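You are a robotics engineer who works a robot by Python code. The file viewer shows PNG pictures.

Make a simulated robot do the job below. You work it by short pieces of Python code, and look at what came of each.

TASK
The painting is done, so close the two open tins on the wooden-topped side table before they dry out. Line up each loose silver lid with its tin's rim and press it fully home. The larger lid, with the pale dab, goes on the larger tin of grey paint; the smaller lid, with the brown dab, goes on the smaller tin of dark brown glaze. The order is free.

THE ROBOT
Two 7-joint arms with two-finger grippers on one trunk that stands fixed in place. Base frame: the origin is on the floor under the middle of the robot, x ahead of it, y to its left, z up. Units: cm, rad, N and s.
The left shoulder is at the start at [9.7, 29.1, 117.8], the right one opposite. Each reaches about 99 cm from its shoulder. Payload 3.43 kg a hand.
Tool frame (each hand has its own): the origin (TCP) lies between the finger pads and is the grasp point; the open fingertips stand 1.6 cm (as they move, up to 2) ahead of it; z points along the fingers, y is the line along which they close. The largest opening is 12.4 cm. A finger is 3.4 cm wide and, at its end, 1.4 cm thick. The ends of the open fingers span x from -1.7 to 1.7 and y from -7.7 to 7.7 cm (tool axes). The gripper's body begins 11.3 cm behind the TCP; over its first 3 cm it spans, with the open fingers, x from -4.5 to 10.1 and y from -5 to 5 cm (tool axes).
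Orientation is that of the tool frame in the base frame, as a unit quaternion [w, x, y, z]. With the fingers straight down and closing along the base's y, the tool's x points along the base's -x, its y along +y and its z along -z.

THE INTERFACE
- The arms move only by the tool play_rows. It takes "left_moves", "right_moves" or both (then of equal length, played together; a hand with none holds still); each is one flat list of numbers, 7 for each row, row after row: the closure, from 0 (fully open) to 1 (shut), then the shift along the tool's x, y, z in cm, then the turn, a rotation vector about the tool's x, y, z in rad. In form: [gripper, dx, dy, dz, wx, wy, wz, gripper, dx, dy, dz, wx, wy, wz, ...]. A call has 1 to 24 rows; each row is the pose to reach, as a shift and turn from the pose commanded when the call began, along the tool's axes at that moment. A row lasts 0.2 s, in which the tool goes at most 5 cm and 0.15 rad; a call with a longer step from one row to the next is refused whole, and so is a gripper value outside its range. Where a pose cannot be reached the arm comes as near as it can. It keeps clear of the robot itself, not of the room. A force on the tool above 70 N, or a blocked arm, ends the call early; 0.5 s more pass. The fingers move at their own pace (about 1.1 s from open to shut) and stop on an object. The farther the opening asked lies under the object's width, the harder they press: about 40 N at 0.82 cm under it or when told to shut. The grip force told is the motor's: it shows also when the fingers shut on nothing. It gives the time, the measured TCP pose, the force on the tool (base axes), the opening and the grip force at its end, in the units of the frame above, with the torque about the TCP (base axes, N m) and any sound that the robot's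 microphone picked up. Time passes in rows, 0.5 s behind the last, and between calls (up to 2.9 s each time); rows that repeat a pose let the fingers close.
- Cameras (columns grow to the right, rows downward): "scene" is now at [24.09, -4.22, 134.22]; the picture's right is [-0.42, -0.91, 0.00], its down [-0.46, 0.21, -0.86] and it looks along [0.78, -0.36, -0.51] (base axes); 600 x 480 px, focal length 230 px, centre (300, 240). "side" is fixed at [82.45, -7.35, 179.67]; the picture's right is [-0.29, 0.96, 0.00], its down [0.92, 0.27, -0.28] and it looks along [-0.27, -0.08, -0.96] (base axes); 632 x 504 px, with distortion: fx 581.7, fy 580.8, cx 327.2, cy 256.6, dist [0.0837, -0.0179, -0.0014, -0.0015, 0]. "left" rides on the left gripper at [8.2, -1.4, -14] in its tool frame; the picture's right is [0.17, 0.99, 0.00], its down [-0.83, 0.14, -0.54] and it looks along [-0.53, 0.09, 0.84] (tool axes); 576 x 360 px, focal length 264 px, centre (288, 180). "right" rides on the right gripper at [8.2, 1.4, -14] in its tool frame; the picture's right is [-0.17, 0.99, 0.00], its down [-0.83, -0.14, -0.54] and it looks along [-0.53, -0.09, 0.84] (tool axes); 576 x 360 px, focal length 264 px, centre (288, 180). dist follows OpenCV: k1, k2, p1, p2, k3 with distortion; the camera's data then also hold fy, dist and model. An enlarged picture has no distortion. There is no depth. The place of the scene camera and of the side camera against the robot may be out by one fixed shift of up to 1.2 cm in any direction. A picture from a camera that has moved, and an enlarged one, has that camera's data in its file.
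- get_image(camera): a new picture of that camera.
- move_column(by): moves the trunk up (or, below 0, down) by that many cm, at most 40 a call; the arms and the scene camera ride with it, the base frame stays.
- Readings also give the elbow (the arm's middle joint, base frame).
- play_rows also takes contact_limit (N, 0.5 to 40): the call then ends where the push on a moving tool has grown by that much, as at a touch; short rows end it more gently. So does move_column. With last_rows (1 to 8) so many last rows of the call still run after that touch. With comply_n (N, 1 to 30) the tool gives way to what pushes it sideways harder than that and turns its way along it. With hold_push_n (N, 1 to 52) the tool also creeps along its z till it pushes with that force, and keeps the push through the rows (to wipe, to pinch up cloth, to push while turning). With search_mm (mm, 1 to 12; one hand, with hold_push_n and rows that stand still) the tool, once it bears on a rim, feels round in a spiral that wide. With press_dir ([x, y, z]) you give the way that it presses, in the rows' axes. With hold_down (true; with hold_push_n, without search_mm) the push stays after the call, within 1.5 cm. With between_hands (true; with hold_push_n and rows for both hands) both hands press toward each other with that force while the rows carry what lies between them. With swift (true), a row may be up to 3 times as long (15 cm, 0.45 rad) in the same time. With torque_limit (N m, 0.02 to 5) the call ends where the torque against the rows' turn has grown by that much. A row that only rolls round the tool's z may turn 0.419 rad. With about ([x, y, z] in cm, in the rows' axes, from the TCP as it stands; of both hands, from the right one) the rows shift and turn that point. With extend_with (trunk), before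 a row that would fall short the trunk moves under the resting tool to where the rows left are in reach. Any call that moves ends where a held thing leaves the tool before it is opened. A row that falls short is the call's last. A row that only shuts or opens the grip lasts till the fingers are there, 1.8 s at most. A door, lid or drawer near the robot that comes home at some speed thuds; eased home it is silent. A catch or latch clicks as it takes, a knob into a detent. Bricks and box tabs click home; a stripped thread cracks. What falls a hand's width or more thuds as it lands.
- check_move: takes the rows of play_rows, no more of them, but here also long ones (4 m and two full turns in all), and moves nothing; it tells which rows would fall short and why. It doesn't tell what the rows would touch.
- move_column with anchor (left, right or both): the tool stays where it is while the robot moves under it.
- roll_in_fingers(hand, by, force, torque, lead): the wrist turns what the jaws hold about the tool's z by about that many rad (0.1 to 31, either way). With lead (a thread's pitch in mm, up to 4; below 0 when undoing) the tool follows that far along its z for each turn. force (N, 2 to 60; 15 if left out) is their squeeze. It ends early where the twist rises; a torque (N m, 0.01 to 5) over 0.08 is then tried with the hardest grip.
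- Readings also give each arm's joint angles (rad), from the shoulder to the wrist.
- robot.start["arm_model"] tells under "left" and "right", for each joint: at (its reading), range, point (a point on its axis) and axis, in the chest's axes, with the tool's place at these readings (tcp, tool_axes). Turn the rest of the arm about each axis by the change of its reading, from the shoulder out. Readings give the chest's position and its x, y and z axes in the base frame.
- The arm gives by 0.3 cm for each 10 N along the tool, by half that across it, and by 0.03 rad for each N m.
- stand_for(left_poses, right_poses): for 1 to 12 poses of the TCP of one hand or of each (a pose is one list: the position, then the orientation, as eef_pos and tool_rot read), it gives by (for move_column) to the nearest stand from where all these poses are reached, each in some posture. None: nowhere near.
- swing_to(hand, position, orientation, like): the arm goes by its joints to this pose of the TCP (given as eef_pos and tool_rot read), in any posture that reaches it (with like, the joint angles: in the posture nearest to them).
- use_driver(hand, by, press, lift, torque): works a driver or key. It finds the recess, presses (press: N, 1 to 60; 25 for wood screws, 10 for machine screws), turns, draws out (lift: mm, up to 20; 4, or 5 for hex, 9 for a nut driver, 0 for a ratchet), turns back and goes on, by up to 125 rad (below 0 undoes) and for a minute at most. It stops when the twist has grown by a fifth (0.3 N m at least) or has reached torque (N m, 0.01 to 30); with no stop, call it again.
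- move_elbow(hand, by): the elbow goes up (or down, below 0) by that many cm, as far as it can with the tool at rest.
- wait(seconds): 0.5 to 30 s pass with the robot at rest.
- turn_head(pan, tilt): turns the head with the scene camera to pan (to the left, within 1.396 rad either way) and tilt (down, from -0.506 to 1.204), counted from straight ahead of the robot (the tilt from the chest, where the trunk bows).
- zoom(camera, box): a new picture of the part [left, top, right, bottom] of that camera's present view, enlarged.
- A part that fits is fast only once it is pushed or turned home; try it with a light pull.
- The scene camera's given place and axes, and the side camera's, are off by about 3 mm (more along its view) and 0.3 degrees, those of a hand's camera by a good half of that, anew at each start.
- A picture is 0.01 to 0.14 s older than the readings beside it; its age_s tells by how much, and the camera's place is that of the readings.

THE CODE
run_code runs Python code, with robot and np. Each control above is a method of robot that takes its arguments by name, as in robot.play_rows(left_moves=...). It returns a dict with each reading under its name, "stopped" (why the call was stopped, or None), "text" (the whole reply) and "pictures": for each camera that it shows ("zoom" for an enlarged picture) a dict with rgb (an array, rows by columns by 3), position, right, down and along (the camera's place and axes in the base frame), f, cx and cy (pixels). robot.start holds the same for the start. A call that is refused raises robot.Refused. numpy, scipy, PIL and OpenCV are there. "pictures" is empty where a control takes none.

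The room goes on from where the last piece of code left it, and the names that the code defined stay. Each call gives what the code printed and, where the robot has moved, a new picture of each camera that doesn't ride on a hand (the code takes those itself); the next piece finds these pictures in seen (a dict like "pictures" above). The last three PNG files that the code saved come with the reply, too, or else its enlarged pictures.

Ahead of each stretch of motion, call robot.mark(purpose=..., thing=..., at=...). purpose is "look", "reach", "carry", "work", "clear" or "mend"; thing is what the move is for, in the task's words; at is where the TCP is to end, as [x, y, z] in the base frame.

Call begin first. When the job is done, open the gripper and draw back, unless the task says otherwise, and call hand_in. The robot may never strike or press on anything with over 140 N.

Request:
begin()

```text
The code runs in /workdir/runs/start0.
clock: 0.0
left_eef_pos: [43.13, 4.87, 113.6]
left_tool_rot: [0.0, 0.0, 1.0, 0.001]
left_contact_force: [0.4, -0.7, -0.7]
left_moment: [0.01, -0.04, 0.02]
left_finger_gap: 12.4
left_grasp_force: 0.1
left_joint angles: [2.923, 0.197, -1.574, 1.881, -1.461, 0.747, -2.985]
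left_elbow: [38.04, 33.25, 143.96]
right_eef_pos: [45.58, -42.2, 110.12]
right_tool_rot: [0.0, -0.001, 1.0, 0.0]
right_contact_force: [-0.4, 0.4, -0.5]
right_moment: [-0.02, 0.02, 0.01]
right_finger_gap: 12.38
right_grasp_force: 0.2
right_joint angles: [0.374, 2.375, 0.473, 2.077, -1.236, 0.73, 2.498]
right_elbow: [18.95, -54.94, 144.98]
trunk travel left (down, up): [-32.9, 26.2]
chest position: [8.08, 0.04, 118.95]
chest axes: [[0.826, -0.0002, -0.5636], [0.0002, 1.0, 0.0], [0.5636, -0.0001, 0.826]]
head pan, tilt: [-0.433, 0.536]
at 0 s; pictures: scene, side
```

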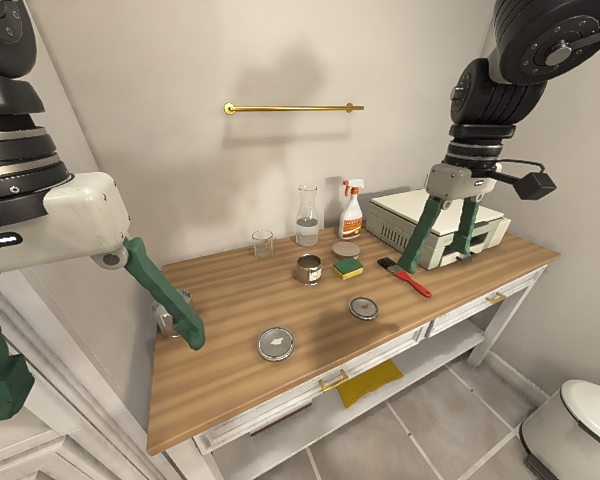

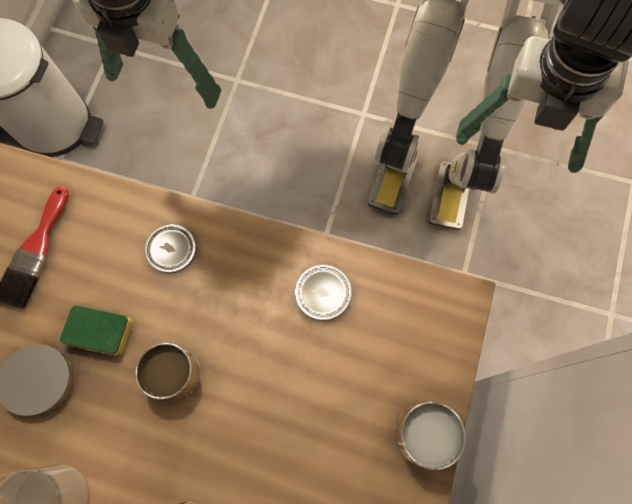

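```python
from PIL import Image
import cv2, json
print(robot.start.keys())
for k,p in robot.start['pictures'].items():
    print(k,{a:b for a,b in p.items() if a!='rgb'})
print(robot.start['arm_model'])
Z={}
def zm(name,cam,box):
    r=robot.zoom(camera=cam,box=box); p=r['pictures']['zoom']; Z[name]=p
    print(name,p['rgb'].shape,{a:b for a,b in p.items() if a!='rgb'})
    return p
zm('sL','side',[274,243,374,343])
zm('sS','side',[120,198,220,298])
zm('sTL','side',[382,386,482,486])
```

```text
dict_keys(['stopped', 'text', 'clock', 'left_eef_pos', 'left_tool_rot', 'left_contact_force', 'left_moment', 'left_finger_gap', 'left_grasp_force', 'left_joint angles', 'left_elbow', 'right_eef_pos', 'right_tool_rot', 'right_contact_force', 'right_moment', 'right_finger_gap', 'right_grasp_force', 'right_joint angles', 'right_elbow', 'trunk travel left (down, up)', 'chest position', 'chest axes', 'head pan, tilt', 'pictures', 'arm_model'])
scene {'position': array([ 24.09,  -4.22, 134.22]), 'right': array([-0.4202, -0.9074,  0.    ]), 'down': array([-0.4631,  0.2144, -0.86  ]), 'along': array([ 0.7804, -0.3614, -0.5103]), 'f': 230.4, 'cx': 300.0, 'cy': 240.0, 'age_s': 0.051}
right {'position': array([ 37.25, -40.96, 124.07]), 'right': array([0.1671, 0.9859, 0.0027]), 'down': array([ 0.8291, -0.142 ,  0.5408]), 'along': array([ 0.5335, -0.0882, -0.8412]), 'f': 263.8, 'cx': 288.0, 'cy': 180.0, 'age_s': 0.043}
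left {'position': array([ 34.86,   3.59, 127.49]), 'right': array([-1.647e-01,  9.864e-01,  8.000e-04]), 'down': array([0.8306, 0.1383, 0.5395]), 'along': array([ 0.532 ,  0.0895, -0.842 ]), 'f': 263.8, 'cx': 288.0, 'cy': 180.0, 'age_s': 0.042}
side {'position': array([ 82.45,  -7.35, 179.67]), 'right': array([-0.2854,  0.9584,  0.    ]), 'down': array([ 0.9193,  0.2737, -0.2827]), 'along': array([-0.271 , -0.0807, -0.9592]), 'f': 581.7, 'cx': 327.2, 'cy': 256.6, 'fy': 580.8, 'dist': array([ 0.0837, -0.0179, -0.0014, -0.0015,  0.    ]), 'model': 'radial', 'age_s': 0.087}
{'left': {'at': [2.92412, 0.19635, -1.57446, 1.88216, -1.45997, 0.74752, -2.98416], 'range': [[-1.15192, 2.96706], [-0.40143, 2.56563], [-2.56563, 2.56563], [0.03491, 2.51327], [-1.46608, 1.46608], [-2.00713, 2.00713], [-3.00197, 3.00197]], 'point': [[2.0, 21.6, 0.0], [2.0, 29.1, 0.0], [4.44, 31.35, 11.06], [10.29, 33.46, 37.46], [10.39, 5.78, 37.47], [18.16, 4.92, 35.65], [21.26, 4.92, 31.1]], 'axis': [[0.0, -1.0, 0.0], [-0.9765, 0.0, 0.2157], [-0.2115, -0.1951, -0.9577], [0.9763, 0.0036, -0.2164], [-0.2153, 0.1148, -0.9698], [0.1292, 0.9877, 0.0882], [-0.5635, -0.0001, 0.8261]], 'slides': [False, False, False, False, False, False, False], 'tcp': [31.97, 4.92, 15.41], 'tool_axes': [[-0.8261, -0.0002, -0.5635], [-0.0002, 1.0, -0.0001], [0.5635, 0.0001, -0.8261]]}, 'right': {'at': [0.37333, 2.37504, 0.47368, 2.07624, -1.23639, 0.7299, 2.49739], 'range': [[-1.15192, 2.96706], [-0.40143, 2.56563], [-2.56563, 2.56563], [0.03491, 2.51327], [-1.46608, 1.46608], [-2.00713, 2.00713], [-3.00197, 3.00197]], 'point': [[2.0, -21.61, 0.0], [2.0, -29.1, 0.0], [-1.03, -37.11, 7.74], [-5.82, -54.74, 27.79], [15.2, -39.03, 36.61], [22.11, -42.25, 34.09], [25.21, -42.25, 29.55]], 'axis': [[0.0, -1.0, 0.0], [-0.9311, 0.0,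 -0.3647], [-0.2627, -0.6937, 0.6706], [-0.65, 0.6409, 0.4084], [0.1154, -0.4479, 0.8866], [0.4962, 0.7992, 0.3391], [0.5643, -0.0001, -0.8256]], 'slides': [False, False, False, False, False, False, False], 'tcp': [35.93, -42.25, 13.86], 'tool_axes': [[-0.8256, 0.0006, -0.5643], [0.0005, 1.0, 0.0003], [0.5643, -0.0001, -0.8256]]}}
sL (504, 632, 3) {'position': array([ 82.45,  -7.35, 179.67]), 'right': array([-0.2854,  0.9584,  0.    ]), 'down': array([ 0.9193,  0.2737, -0.2827]), 'along': array([-0.271 , -0.0807, -0.9592]), 'f': 2931.3, 'cx': 331.8, 'cy': 68.6, 'age_s': 0.087}
sS (504, 632, 3) {'position': array([ 82.45,  -7.35, 179.67]), 'right': array([-0.2854,  0.9584,  0.    ]), 'down': array([ 0.9193,  0.2737, -0.2827]), 'along': array([-0.271 , -0.0807, -0.9592]), 'f': 2943.2, 'cx': 1103.8, 'cy': 295.2, 'age_s': 0.087}
sTL (504, 632, 3) {'position': array([ 82.45,  -7.35, 179.67]), 'right': array([-0.2854,  0.9584,  0.    ]), 'down': array([ 0.9193,  0.2737, -0.2827]), 'along': array([-0.271 , -0.0807, -0.9592]), 'f': 2976.9, 'cx': -216.1, 'cy': -658.5, 'age_s': 0.087}
at 0 s; pictures: 002_zoom.png, 003_zoom.png, 004_zoom.png
```

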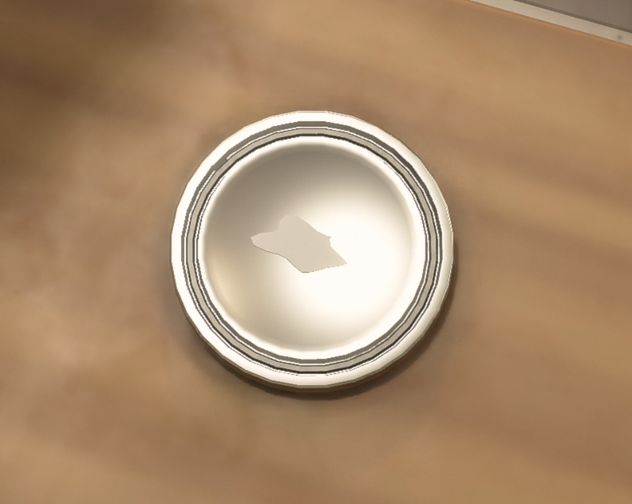

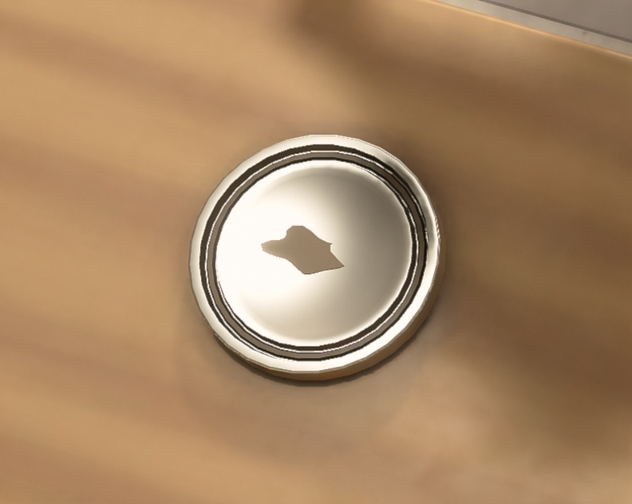

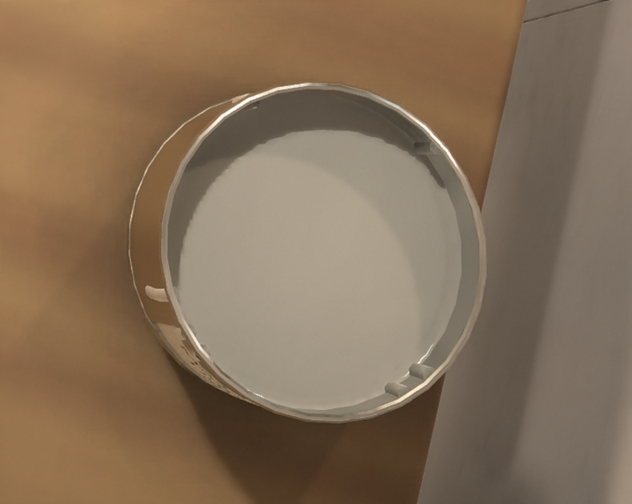

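```python
zm('sTS','side',[117,321,217,421])
zm('cL','scene',[246,314,306,374])
zm('cS','scene',[334,278,394,338])
```

```text
sTS (504, 632, 3) {'position': array([ 82.45,  -7.35, 179.67]), 'right': array([-0.2854,  0.9584,  0.    ]), 'down': array([ 0.9193,  0.2737, -0.2827]), 'along': array([-0.271 , -0.0807, -0.9592]), 'f': 2950.4, 'cx': 1119.1, 'cy': -323.9, 'age_s': 0.087}
cL (480, 600, 3) {'position': array([ 24.09,  -4.22, 134.22]), 'right': array([-0.4202, -0.9074,  0.    ]), 'down': array([-0.4631,  0.2144, -0.86  ]), 'along': array([ 0.7804, -0.3614, -0.5103]), 'f': 1843.0, 'cx': 492.0, 'cy': -592.0, 'age_s': 0.051}
cS (480, 600, 3) {'position': array([ 24.09,  -4.22, 134.22]), 'right': array([-0.4202, -0.9074,  0.    ]), 'down': array([-0.4631,  0.2144, -0.86  ]), 'along': array([ 0.7804, -0.3614, -0.5103]), 'f': 1843.0, 'cx': -212.0, 'cy': -304.0, 'age_s': 0.051}
at 0 s; pictures: 005_zoom.png, 006_zoom.png, 007_zoom.png
```

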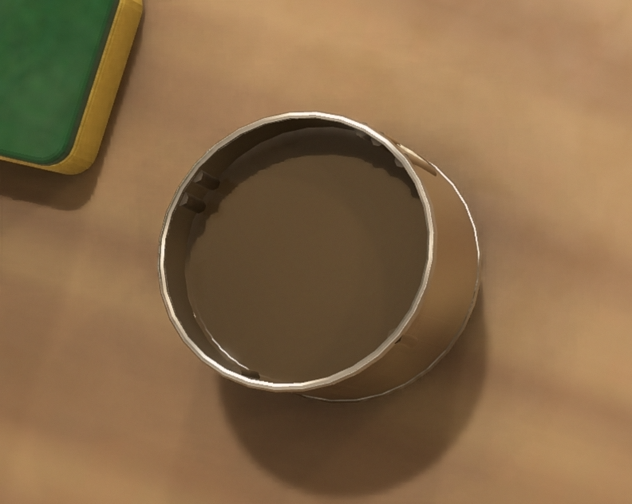

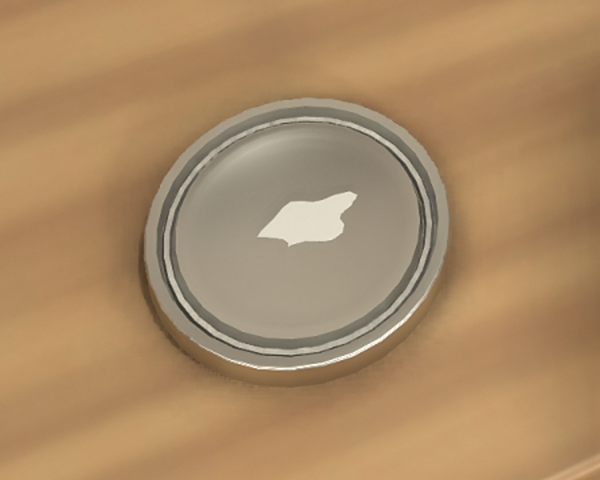

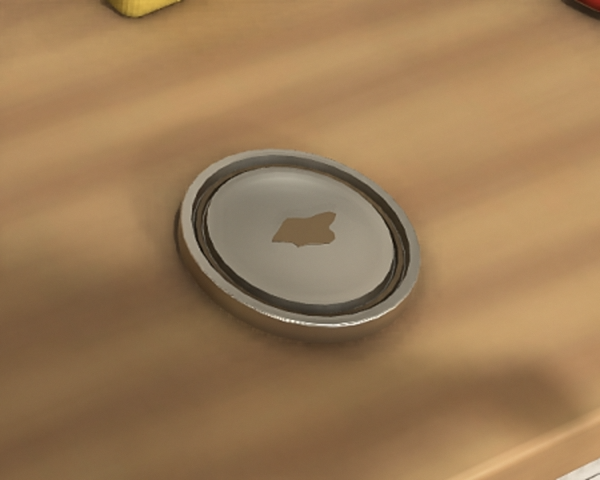

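```python
zm('cTS','scene',[279,240,339,300])
zm('cTL','scene',[135,275,215,355])
for n in ('left','right'):
    p=robot.get_image(camera=n)['pictures'][n]; Z[n+'0']=p
Image.fromarray(np.hstack([Z['cTS']['rgb'],Z['cTL']['rgb']])).save('a.png')
Image.fromarray(Z['left0']['rgb']).save('b.png')
Image.fromarray(Z['right0']['rgb']).save('c.png')
```

```text
cTS (480, 600, 3) {'position': array([ 24.09,  -4.22, 134.22]), 'right': array([-0.4202, -0.9074,  0.    ]), 'down': array([-0.4631,  0.2144, -0.86  ]), 'along': array([ 0.7804, -0.3614, -0.5103]), 'f': 1843.0, 'cx': 228.0, 'cy': 0.0, 'age_s': 0.051}
cTL (480, 600, 3) {'position': array([ 24.09,  -4.22, 134.22]), 'right': array([-0.4202, -0.9074,  0.    ]), 'down': array([-0.4631,  0.2144, -0.86  ]), 'along': array([ 0.7804, -0.3614, -0.5103]), 'f': 1382.2, 'cx': 1050.0, 'cy': -210.0, 'age_s': 0.051}
at 0 s; pictures: a.png, b.png, c.png
```

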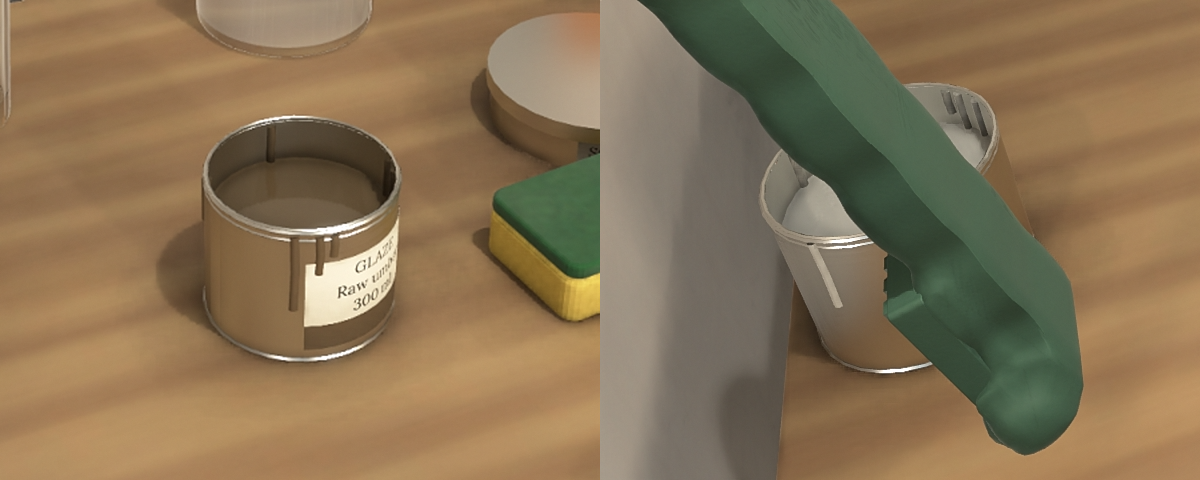

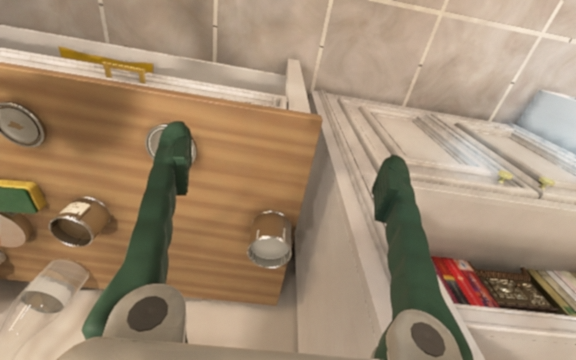

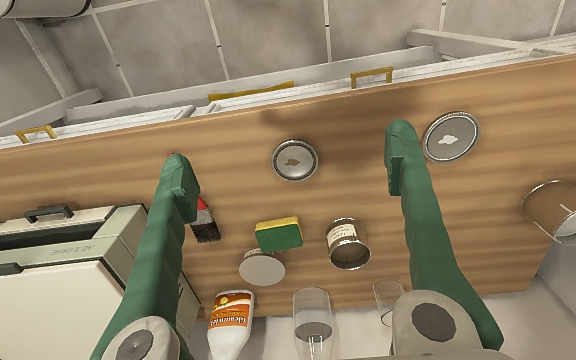

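```python
def q(name,cam,box):
    r=robot.zoom(camera=cam,box=box); p=r['pictures']['zoom']; Z[name]=p; return p
q('lTL','left',[230,200,310,280]); q('lTS','left',[40,185,120,260]); q('rS','right',[260,130,330,190]); q('rL','right',[410,100,490,170]); q('rTS','right',[315,208,385,278]); q('lS','left',[0,90,70,160])
for k in ['lTL','lTS','rS','rL','rTS','lS']:
    p=Z[k]; print(k,p['rgb'].shape,p['f'],p['cx'],p['cy'])
Image.fromarray(np.hstack([Z['lTL']['rgb'],Z['lTS']['rgb']])).save('a.png')
Image.fromarray(np.hstack([Z['rS']['rgb'],Z['rL']['rgb']])).save('b.png')
Image.fromarray(np.hstack([Z['rTS']['rgb'],Z['lS']['rgb']])).save('c.png')
def ray(p,u,v):
    d=p['along']+p['right']*(u-p['cx'])/p['f']+p['down']*(v-p['cy'])/p.get('fy',p['f'])
    return np.array(p['position'],float),d/np.linalg.norm(d)
def proj(p,X):
    X=np.atleast_2d(X)-p['position']
    z=X@p['along']; x=X@p['right']/z; y=X@p['down']/z
    if 'dist' in p:
        k1,k2,p1,p2,k3=p['dist']; r2=x*x+y*y; s=1+k1*r2+k2*r2**2+k3*r2**3
        x,y=x*s+2*p1*x*y+p2*(r2+2*x*x), y*s+p1*(r2+2*y*y)+2*p2*x*y
    return np.c_[p['cx']+p['f']*x,p['cy']+p.get('fy',p['f'])*y]
def tri(obs):
    A=np.zeros((3,3));b=np.zeros(3);rs=[]
    for p,u,v in obs:
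        o,d=ray(p,u,v);M=np.eye(3)-np.outer(d,d);A+=M;b+=M@o;rs.append((M,o))
    X=np.linalg.solve(A,b)
    return X,[round(float(np.linalg.norm(M@(X-o))),2) for M,o in rs]
def onz(p,u,v,z):
    o,d=ray(p,u,v); return o+d*(z-o[2])/d[2]
print('L',tri([(Z['sL'],312,249),(Z['cL'],297,234)]))
print('S',tri([(Z['sS'],315,253),(Z['cS'],301,238)]))
print('TS',tri([(Z['sTS'],297,251),(Z['cTS'],302,175)]))
print('TL',tri([(Z['sTL'],324,252),(Z['cTL'],279,163)]))
```

```text
lTL (360, 576, 3) 1187.0 369.0 -90.0
lTS (360, 576, 3) 1266.1 1286.4 -24.0
rS (360, 576, 3) 1582.7 246.0 300.0
rL (360, 576, 3) 1356.6 -545.1 411.4
rTS (360, 576, 3) 1356.6 -30.9 -144.0
lS (360, 576, 3) 1356.6 1481.1 462.9
L (array([ 60.93664258, -14.40071012,  80.74768437]), [0.07, 0.07])
S (array([ 60.95275795, -42.70365232,  80.8627068 ]), [0.03, 0.03])
TS (array([ 81.31945817, -34.22537965,  87.13782251]), [0.02, 0.02])
TL (array([78.81655475,  8.15322828, 88.55253356]), [0.09, 0.09])
at 0 s; pictures: a.png, b.png, c.png
```

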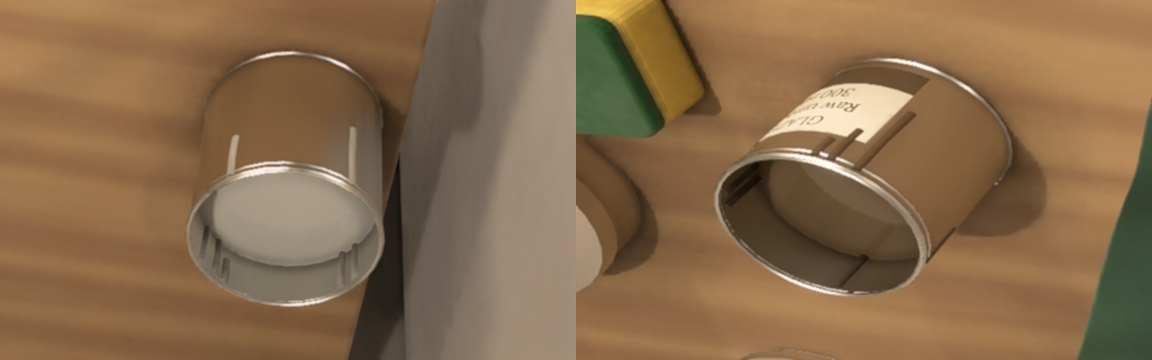

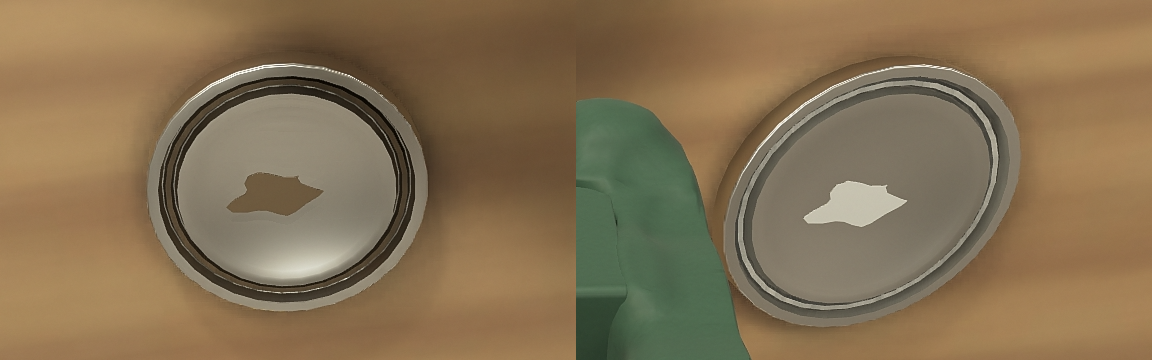

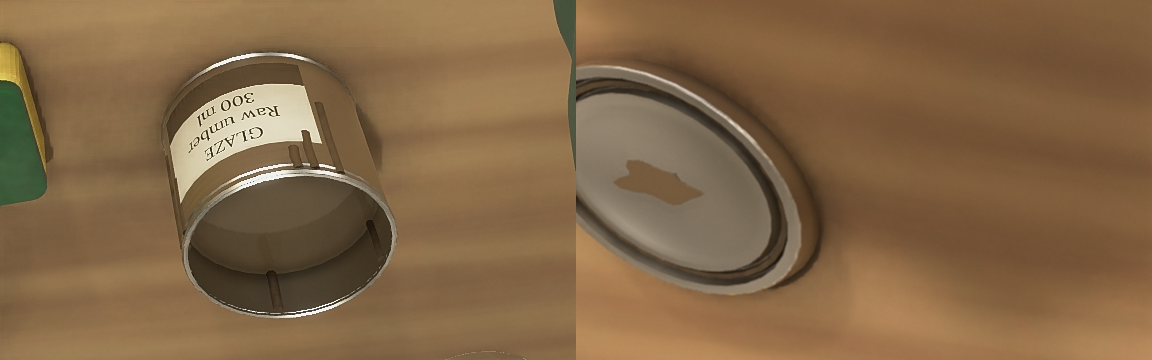

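```python
from scipy.optimize import least_squares
from scipy.spatial.transform import Rotation as Rot, Slerp
from scipy import ndimage
print('tipS hand',tri([(Z['rS'],324,190),(Z['lS'],127,193)]),' fixed',tri([(Z['sS'],344,266),(Z['cS'],272,240)]))
print('TS hand',tri([(Z['rTS'],290,242),(Z['lTS'],246,223)]))
def up(p,box,s=3):
    im=Image.fromarray(p['rgb']).crop(box); im=im.resize((im.width*s,im.height*s),Image.BICUBIC); return im
def grid(p,box,s=3,step=20):
    a=np.array(up(p,box,s)).copy()
    for x in range((box[0]//step+1)*step,box[2],step):
        cv2.line(a,((x-box[0])*s,0),((x-box[0])*s,8),(255,0,0),1); cv2.putText(a,str(x),((x-box[0])*s-12,20),0,0.4,(255,255,0),1)
    for y in range((box[1]//step+1)*step,box[3],step):
        cv2.line(a,(0,(y-box[1])*s),(8,(y-box[1])*s),(255,0,0),1); cv2.putText(a,str(y),(10,(y-box[1])*s+4),0,0.4,(255,255,0),1)
    return a
Image.fromarray(grid(Z['cL'],(120,80,470,410))).save('a.png')
Image.fromarray(grid(Z['cTS'],(170,90,430,380))).save('b.png')
Image.fromarray(grid(Z['cS'],(150,120,450,370))).save('c.png')
```

```text
tipS hand (array([ 61.41205019, -42.44779483,  80.10388878]), [0.05, 0.05])  fixed (array([ 61.16311542, -41.47187683,  81.10784976]), [0.03, 0.03])
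TS hand (array([ 81.36346004, -35.23449474,  86.38565525]), [0.18, 0.18])
at 0 s; pictures: a.png, b.png, c.png
```

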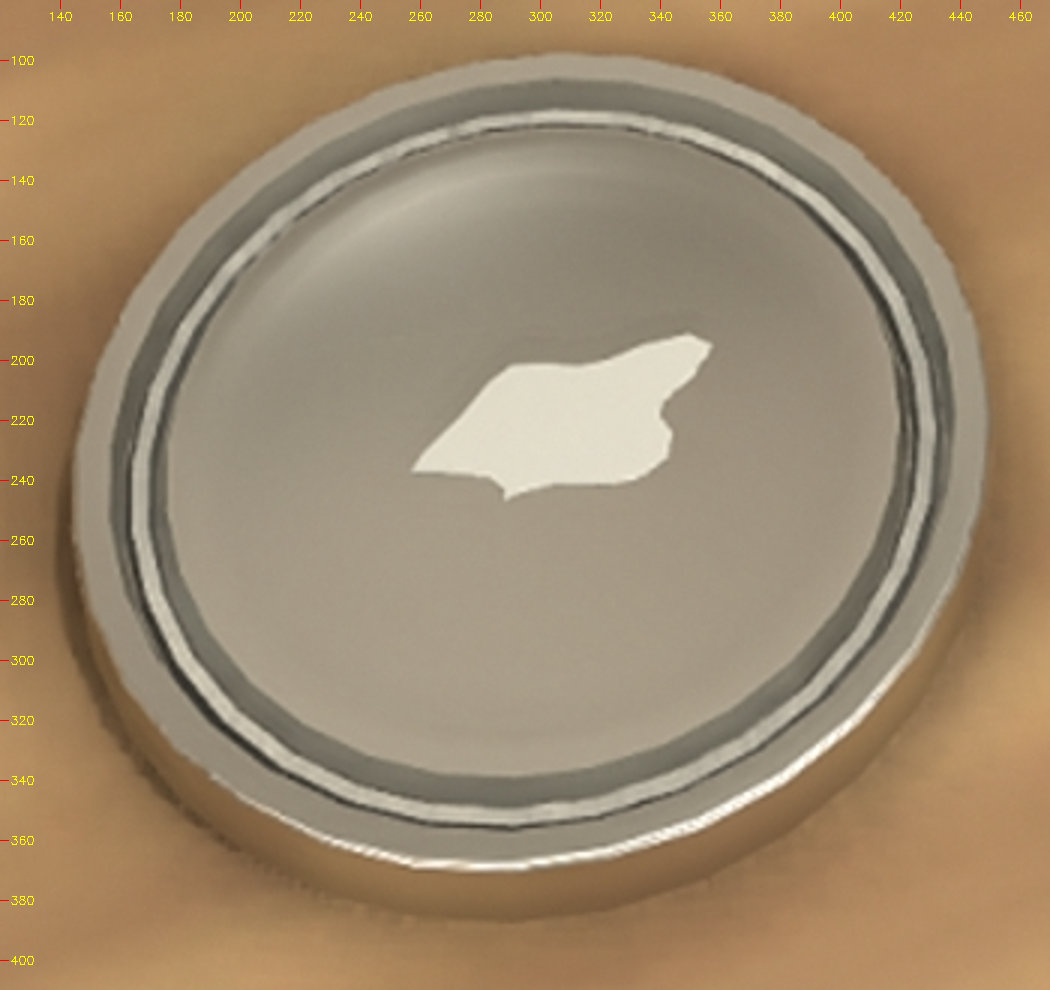

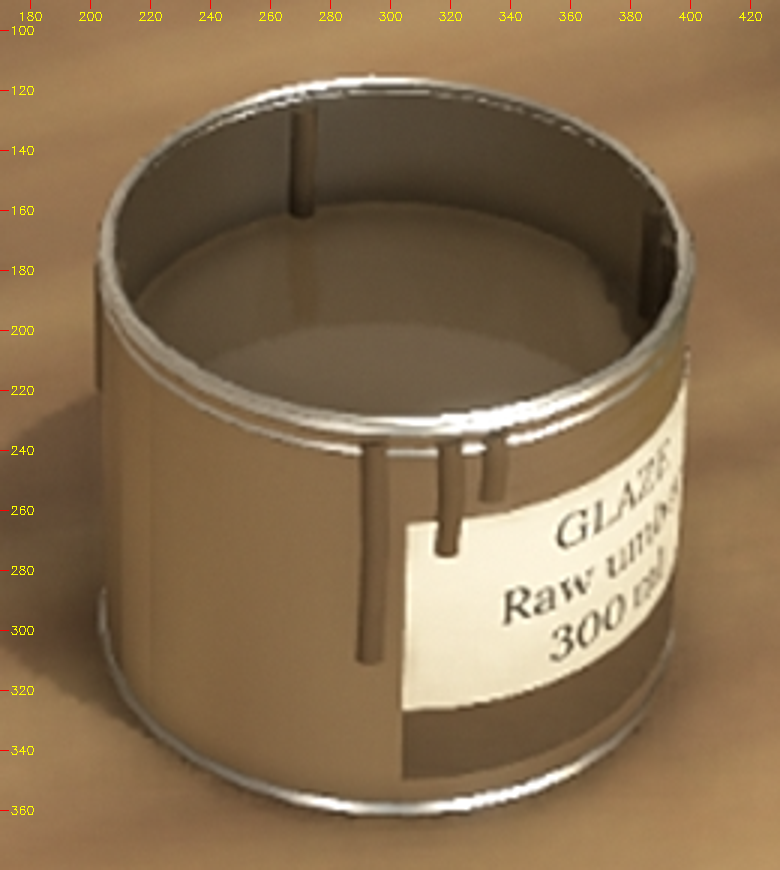

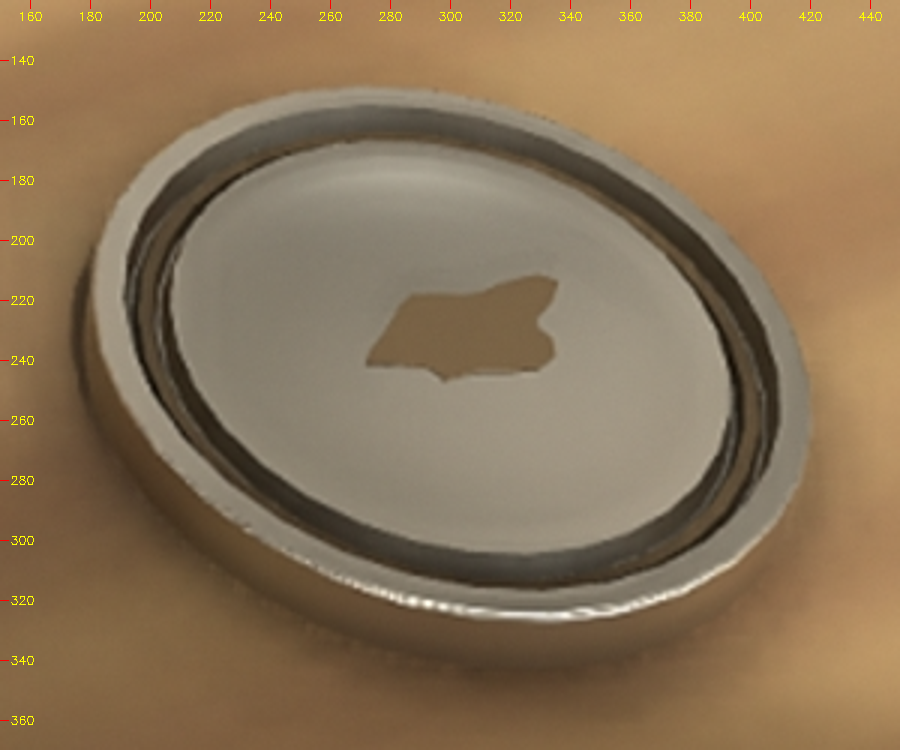

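```python
def g(pts,box,s=3): return [(box[0]+x/s,box[1]+y/s) for x,y in pts]
E={ # outer top edges
('L','cL'):g([(570,53),(740,82),(890,185),(970,320),(987,440),(950,590),(850,735),(700,830),(490,872),(330,845),(200,772),(105,650),(72,490),(115,320),(235,175),(400,82)],(120,80)),
('S','cS'):g([(375,87),(540,113),(690,210),(785,325),(811,420),(780,515),(680,595),(545,621),(400,605),(245,525),(135,415),(93,290),(125,185),(230,112)],(150,120)),
('TS','cTS'):g([(380,76),(520,97),(640,165),(694,265),(650,355),(530,417),(390,433),(250,403),(135,335),(100,255),(140,160),(250,95)],(170,90)),
('TSb','cTS'):g([(100,630),(135,708),(240,783),(400,815),(540,785),(640,715),(676,640)],(170,90)),
('Lb','cL'):g([(510,921),(710,880),(860,780),(330,897),(200,825)],(120,80)),
('Sb','cS'):g([(530,671),(400,655),(270,590),(690,635)],(150,120)),
}
# extents: (left,top,right,bottom) of outer top edge
X={('L','sL'):(170.5,110.5,453.5,388),('S','sS'):(190,134.5,440.5,373),('TL','sTL'):(161,82.5,487,422),('TS','sTS'):(158.5,112,436,392),
('TL','lTL'):(186.5,164,384.5,307),('TS','lTS'):(139.5,150,352,296),('S','rS'):(147,64,428.5,311.5),('L','rL'):(147.5,65,445.5,327.5),('TS','rTS'):(182,168,397.5,318),
('TL','cTL'):(159,82,399,None),('S','lS'):(None,64,225,294),
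('TLb','lTL'):(None,51,None,None),('TSb','lTS'):(None,57,437,None),('TSb','rTS'):(None,52,None,None),('TLb','sTL'):(128,None,None,None),('TSb','sTS'):(None,None,480.5,402),('TLb','cTL'):(None,None,None,375)}
PT={'Ltip':{'sL':(346.5,263),'cL':(257,237),'rL':(331.5,200)},'Lc':{'sL':(304,273),'cL':(290.5,201.5),'rL':(287,227)},'Ln':{'sL':(330,237),'cL':(288.5,246.5),'rL':(310,184)},
'Stip':{'sS':(344,266),'cS':(272,241),'rS':(324,190),'lS':(127,193)},'Sc':{'sS':(306,274.5),'cS':(286.5,218),'rS':(288,215),'lS':(97,205)},'Sn':{'sS':(332,243),'cS':(298,247),'rS':(298,177),'lS':(102,172)}}
th=np.linspace(0,2*np.pi,721)
def circ(c,r): return np.c_[c[0]+r*np.cos(th),c[1]+r*np.sin(th),np.full_like(th,c[2])]
def adj(p,dt,dr):
    Rm=Rot.from_rotvec(dr).as_matrix(); o=dict(p); o['position']=p['position']+dt
    for k in ('right','down','along'): o[k]=Rm@p[k]
    return o
names=['L','S','TL','TS']
def unpack(x):
    C={n:x[4*i:4*i+4] for i,n in enumerate(names)}; zt=x[16]; sh=x[17:20]
    cams={c:(x[20+6*i:23+6*i]+(sh if c in 'sc' else 0),x[23+6*i:26+6*i]) for i,c in enumerate('sclr')}
    P={n:x[44+3*i:47+3*i] for i,n in enumerate(PT)}
    for n in names: C[n+'b']=np.r_[C[n][:2],zt+(0.1 if n[0]=='T' else 0),C[n][3]]
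    return C,zt,sh,cams,P
def res(x):
    C,zt,sh,cams,P=unpack(x); r=[]
    for (n,k),pts in E.items():
        p=adj(Z[k],*cams[k[0]]); c=C[n]
        for u,v in pts: r.append((np.linalg.norm(onz(p,u,v,c[2])[:2]-c[:2])-c[3])/0.06)
    for (n,k),e in X.items():
        p=adj(Z[k],*cams[k[0]]); uv=proj(p,circ(C[n][:3],C[n][3])); m=[uv[:,0].min(),uv[:,1].min(),uv[:,0].max(),uv[:,1].max()]
        r+= [(a-b)/1.0 for a,b in zip(m,e) if b is not None]
    for n,o in PT.items():
        for k,uv in o.items(): r+=list(proj(adj(Z[k],*cams[k[0]]),P[n])[0]-uv)
    r+=list(sh/0.8)
    for i,c in enumerate('sclr'):
        s=1 if c in 'sc' else .55
        r+=list(x[20+6*i:23+6*i]/(0.25*s))+list(x[23+6*i:26+6*i]/(0.004*s))
    return np.array(r)
x0=np.r_[61,-15,80,4.8,61,-43.5,80,4.3,79,7.3,88,4.7,81.3,-35,86.4,4.2,79,np.zeros(27),[61,-15,80]*3,[61,-43,80]*3]
s=least_squares(res,x0); C,zt,sh,cams,P=unpack(s.x); sd=np.sqrt(np.diag(np.linalg.inv(s.jac.T@s.jac)))
np.set_printoptions(precision=3,suppress=True,linewidth=160)
print(C,zt,sh,cams,P,sep='\n'); print(sd[:20]); print(np.abs(s.fun).max(),np.sqrt(np.mean(s.fun**2)))
```

```text
{'L': array([ 61.063, -15.477,  80.506,   4.887]), 'S': array([ 61.021, -43.584,  80.461,   4.378]), 'TL': array([78.932,  6.886, 88.099,  4.769]), 'TS': array([ 81.32 , -35.292,  86.51 ,   4.278]), 'Lb': array([ 61.063, -15.477,  79.587,   4.887]), 'Sb': array([ 61.021, -43.584,  79.587,   4.378]), 'TLb': array([78.932,  6.886, 79.687,  4.769]), 'TSb': array([ 81.32 , -35.292,  79.687,   4.278])}
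79.58714633921834
[ 0.255 -1.178 -0.672]
{'s': (array([ 0.157, -1.271, -0.701]), array([ 0.002,  0.001, -0.003])), 'c': (array([ 0.378, -1.201, -0.709]), array([ 0.002,  0.003, -0.001])), 'l': (array([-0.067,  0.045,  0.208]), array([-0.002,  0.001, -0.001])), 'r': (array([ 0.059, -0.011, -0.188]), array([-0.001,  0.003,  0.002]))}
{'Ltip': array([ 61.228, -14.169,  80.429]), 'Lc': array([ 61.993, -15.532,  80.454]), 'Ln': array([ 60.505, -14.978,  80.393]), 'Stip': array([ 61.17 , -42.459,  80.394]), 'Sc': array([ 61.839, -43.668,  80.427]), 'Sn': array([ 60.535, -43.166,  80.357])}
[0.158 0.126 0.224 0.021 0.155 0.155 0.223 0.019 0.214 0.161 0.198 0.022 0.213 0.142 0.205 0.019 0.227 0.233 0.249 0.234]
2.879664702930313 0.7552625694238826
at 0 s; pictures: none, as the robot has not moved
```

```python
q('cRG','scene',[385,185,490,285]); q('sRG','side',[80,0,240,120]); q('sLG','side',[440,50,620,190])
q('rF1','right',[140,140,230,240]); q('rF2','right',[360,110,450,210])
Image.fromarray(Z['cRG']['rgb']).resize((1200,960),Image.BICUBIC).save('a.png')
Image.fromarray(np.hstack([Z['sRG']['rgb'],Z['sLG']['rgb']])).save('b.png')
Image.fromarray(np.hstack([Z['rF1']['rgb'],Z['rF2']['rgb']])).save('c.png')
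```

```text
at 0 s; pictures: a.png, b.png, c.png
```

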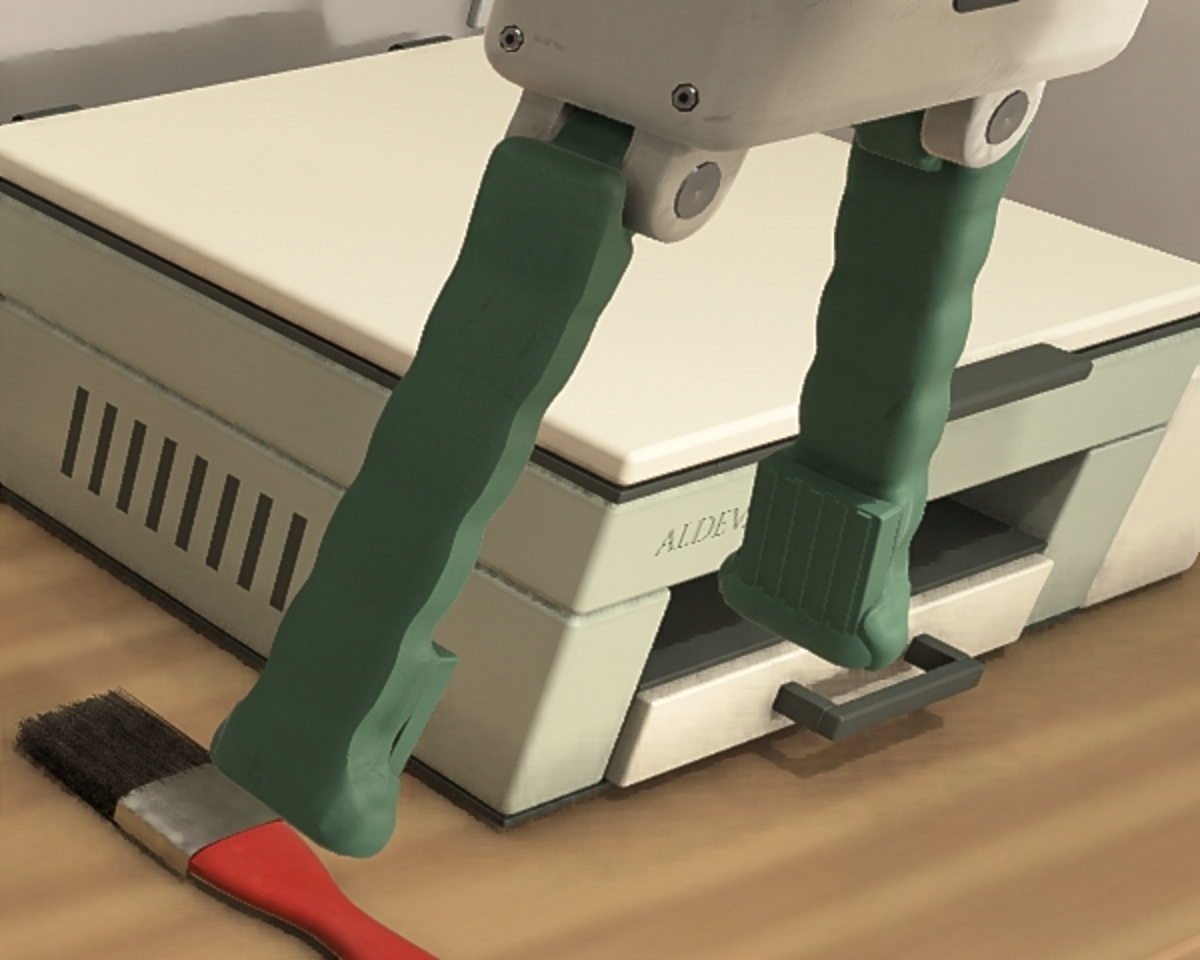

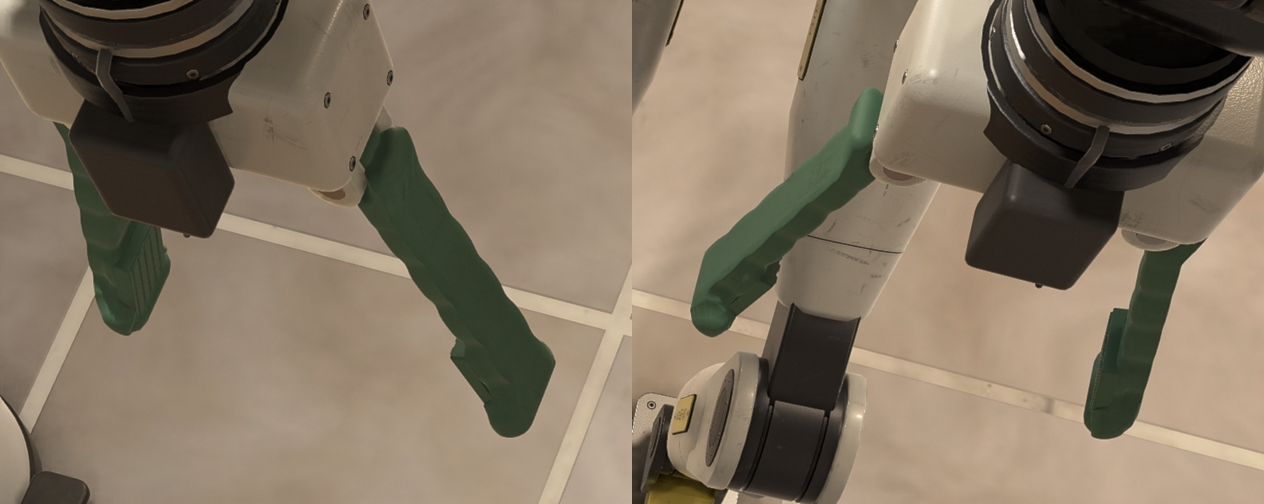

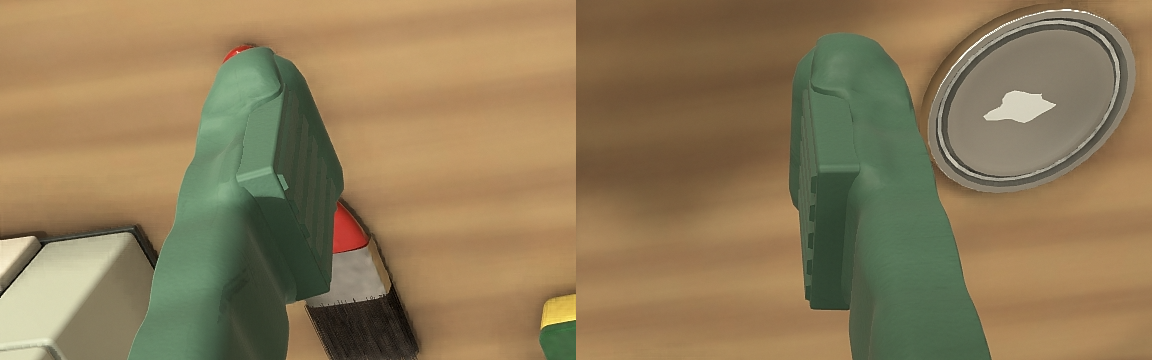

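```python
def Rq(qw): return Rot.from_quat([qw[1],qw[2],qw[3],qw[0]])
def toq(R): x=R.as_quat(); return [float(x[3]),float(x[0]),float(x[1]),float(x[2])]
def intool(p,pos,R):
    o=dict(p); o['position']=R.inv().apply(p['position']-np.array(pos))
    for k in ('right','down','along'): o[k]=R.inv().apply(p[k])
    return o
def mirror(p):
    o=dict(p)
    for k in ('position','right','down','along'): o[k]=p[k]*np.array([1,-1,1])
    return o
st=robot.start
pr,Rr=st['right_eef_pos'],Rq(st['right_tool_rot'])
f1=mirror(intool(Z['rF1'],pr,Rr)); f2=intool(Z['rF2'],pr,Rr); w=intool(Z['right0'],pr,Rr)
print('pad top',tri([(f1,272,168),(f2,232,168)]))
print('pad top far',tri([(f1,329,292),(f2,234,308)]))
print('pad low',tri([(f1,283,95),(f2,232,92)]))
print('tip',tri([(f1,250,48),(f2,268,33)]))
print('pivot',tri([(mirror(w),139,343),(w,430,321)]))
# cabinet & table corner
print('table corner',tri([(Z['left0'],321,117),(adj(st['pictures']['scene'],*cams['c']),147,452)]))
sc=adj(st['pictures']['scene'],*cams['c']); sd_=adj(st['pictures']['side'],*cams['s'])
print('table left edge',onz(sd_,494,283,zt),onz(sd_,449,500,zt),onz(Z['left0'],279,303,zt),onz(Z['left0'],321,117,zt))
print('cab floor corner',onz(sd_,632,333,0),onz(sd_,476,381,0),onz(Z['left0'],312,92,0))
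q('lcab','left',[250,60,576,360]); q('ccab','scene',[0,60,260,480])
Image.fromarray(Z['lcab']['rgb']).resize((1152,720),Image.BICUBIC).save('a.png')
Image.fromarray(Z['ccab']['rgb']).resize((1200,960),Image.BICUBIC).save('b.png')
```

```text
pad top (array([ 2.576,  4.581, -4.177]), [0.02, 0.02])
pad top far (array([ 0.279,  4.784, -3.877]), [0.02, 0.02])
pad low (array([ 2.361,  5.359, -1.766]), [0.03, 0.03])
tip (array([ 2.555,  6.325, -0.347]), [0.05, 0.05])
pivot (array([  2.46 ,   3.266, -10.866]), [0.05, 0.05])
table corner (array([49.643, 12.132, 81.552]), [0.04, 0.04])
table left edge [50.807 12.777 79.587] [87.654 13.179 79.587] [109.893  13.352  79.587] [50.307 12.466 79.587]
cab floor corner [28.916 74.101  0.   ] [56.815 30.931  0.   ] [64.794 20.196  0.   ]
at 0 s; pictures: a.png, b.png
```

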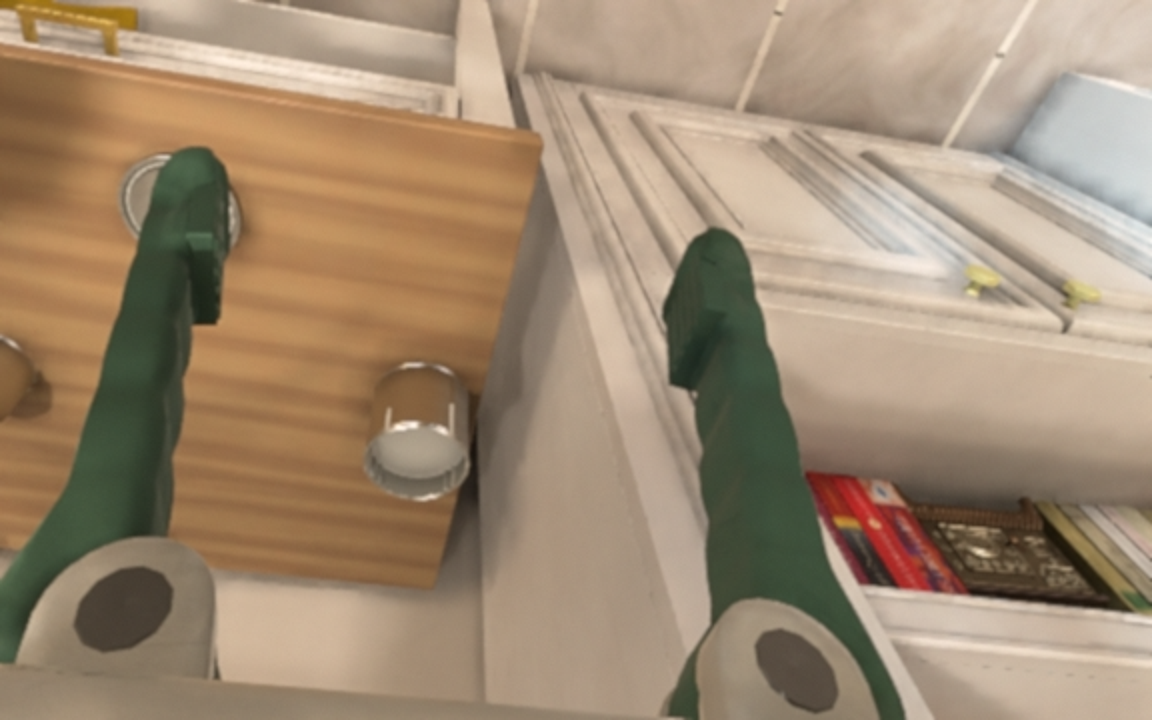

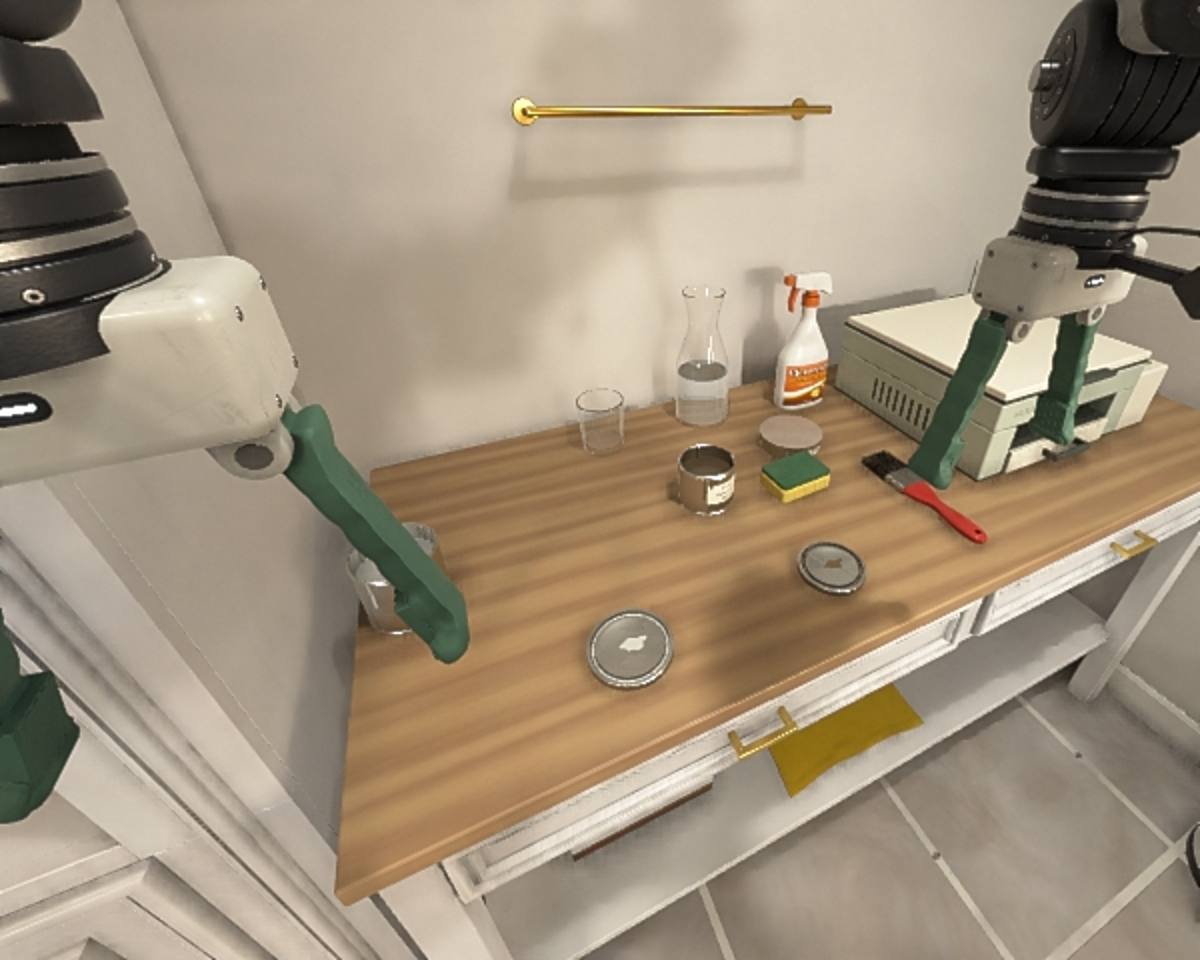

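```python
def vline(obs):
    A=np.zeros((2,2));b=np.zeros(2)
    for p,u,v in obs:
        o,d=ray(p,u,v); d=d[:2]/np.linalg.norm(d[:2]); M=np.eye(2)-np.outer(d,d); A+=M; b+=M@o[:2]; print(o[:2],np.degrees(np.arctan2(d[1],d[0])))
    return np.linalg.solve(A,b)
print('cab edge',vline([(Z['lcab'],300,185),(Z['lcab'],340,315),(sc,50,283),(sc,135,395),(sd_,476,388),(sd_,632,345)]))
def down(yaw): return Rot.from_euler('z',yaw,degrees=True)*Rq([0,0,1,0])
def pose(p,yaw): return [float(a) for a in p]+toq(down(yaw))
for yaw in (-45,0,30,60,90):
    for nm,p in (('TL',[78.9,6.9,89.5]),('TS',[81.3,-35.3,88]),('L',[61,-15.5,81.5]),('S',[61,-43.6,81.5])):
        a=robot.stand_for(left_poses=[pose(p,yaw)]); b=robot.stand_for(right_poses=[pose(p,yaw)])
        print(yaw,nm,'left',a['text'],'| right',b['text'])
```

```text
[34.86  3.59] 28.259052536987976
[34.86  3.59] 28.703520650532298
[24.468 -5.421] 30.001041982233666
[24.468 -5.421] 29.509056937072828
[82.607 -8.621] 120.72149884080878
[82.607 -8.621] 120.98219614434562
cab edge [65.915 19.362]
-45 TL left by: None | right by: None
-45 TS left by: None | right by: -10.0
-45 L left by: None | right by: 0.0
-45 S left by: None | right by: 0.0
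0 TL left by: None | right by: None
0 TS left by: None | right by: -10.0
0 L left by: None | right by: 0.0
0 S left by: None | right by: 0.0
30 TL left by: None | right by: None
30 TS left by: None | right by: None
30 L left by: None | right by: 0.0
30 S left by: None | right by: 0.0
60 TL left by: None | right by: None
60 TS left by: None | right by: None
60 L left by: None | right by: 0.0
60 S left by: None | right by: 0.0
90 TL left by: None | right by: None
90 TS left by: None | right by: -10.0
90 L left by: None | right by: 0.0
90 S left by: None | right by: 0.0
at 0 s; pictures: scene, side
```

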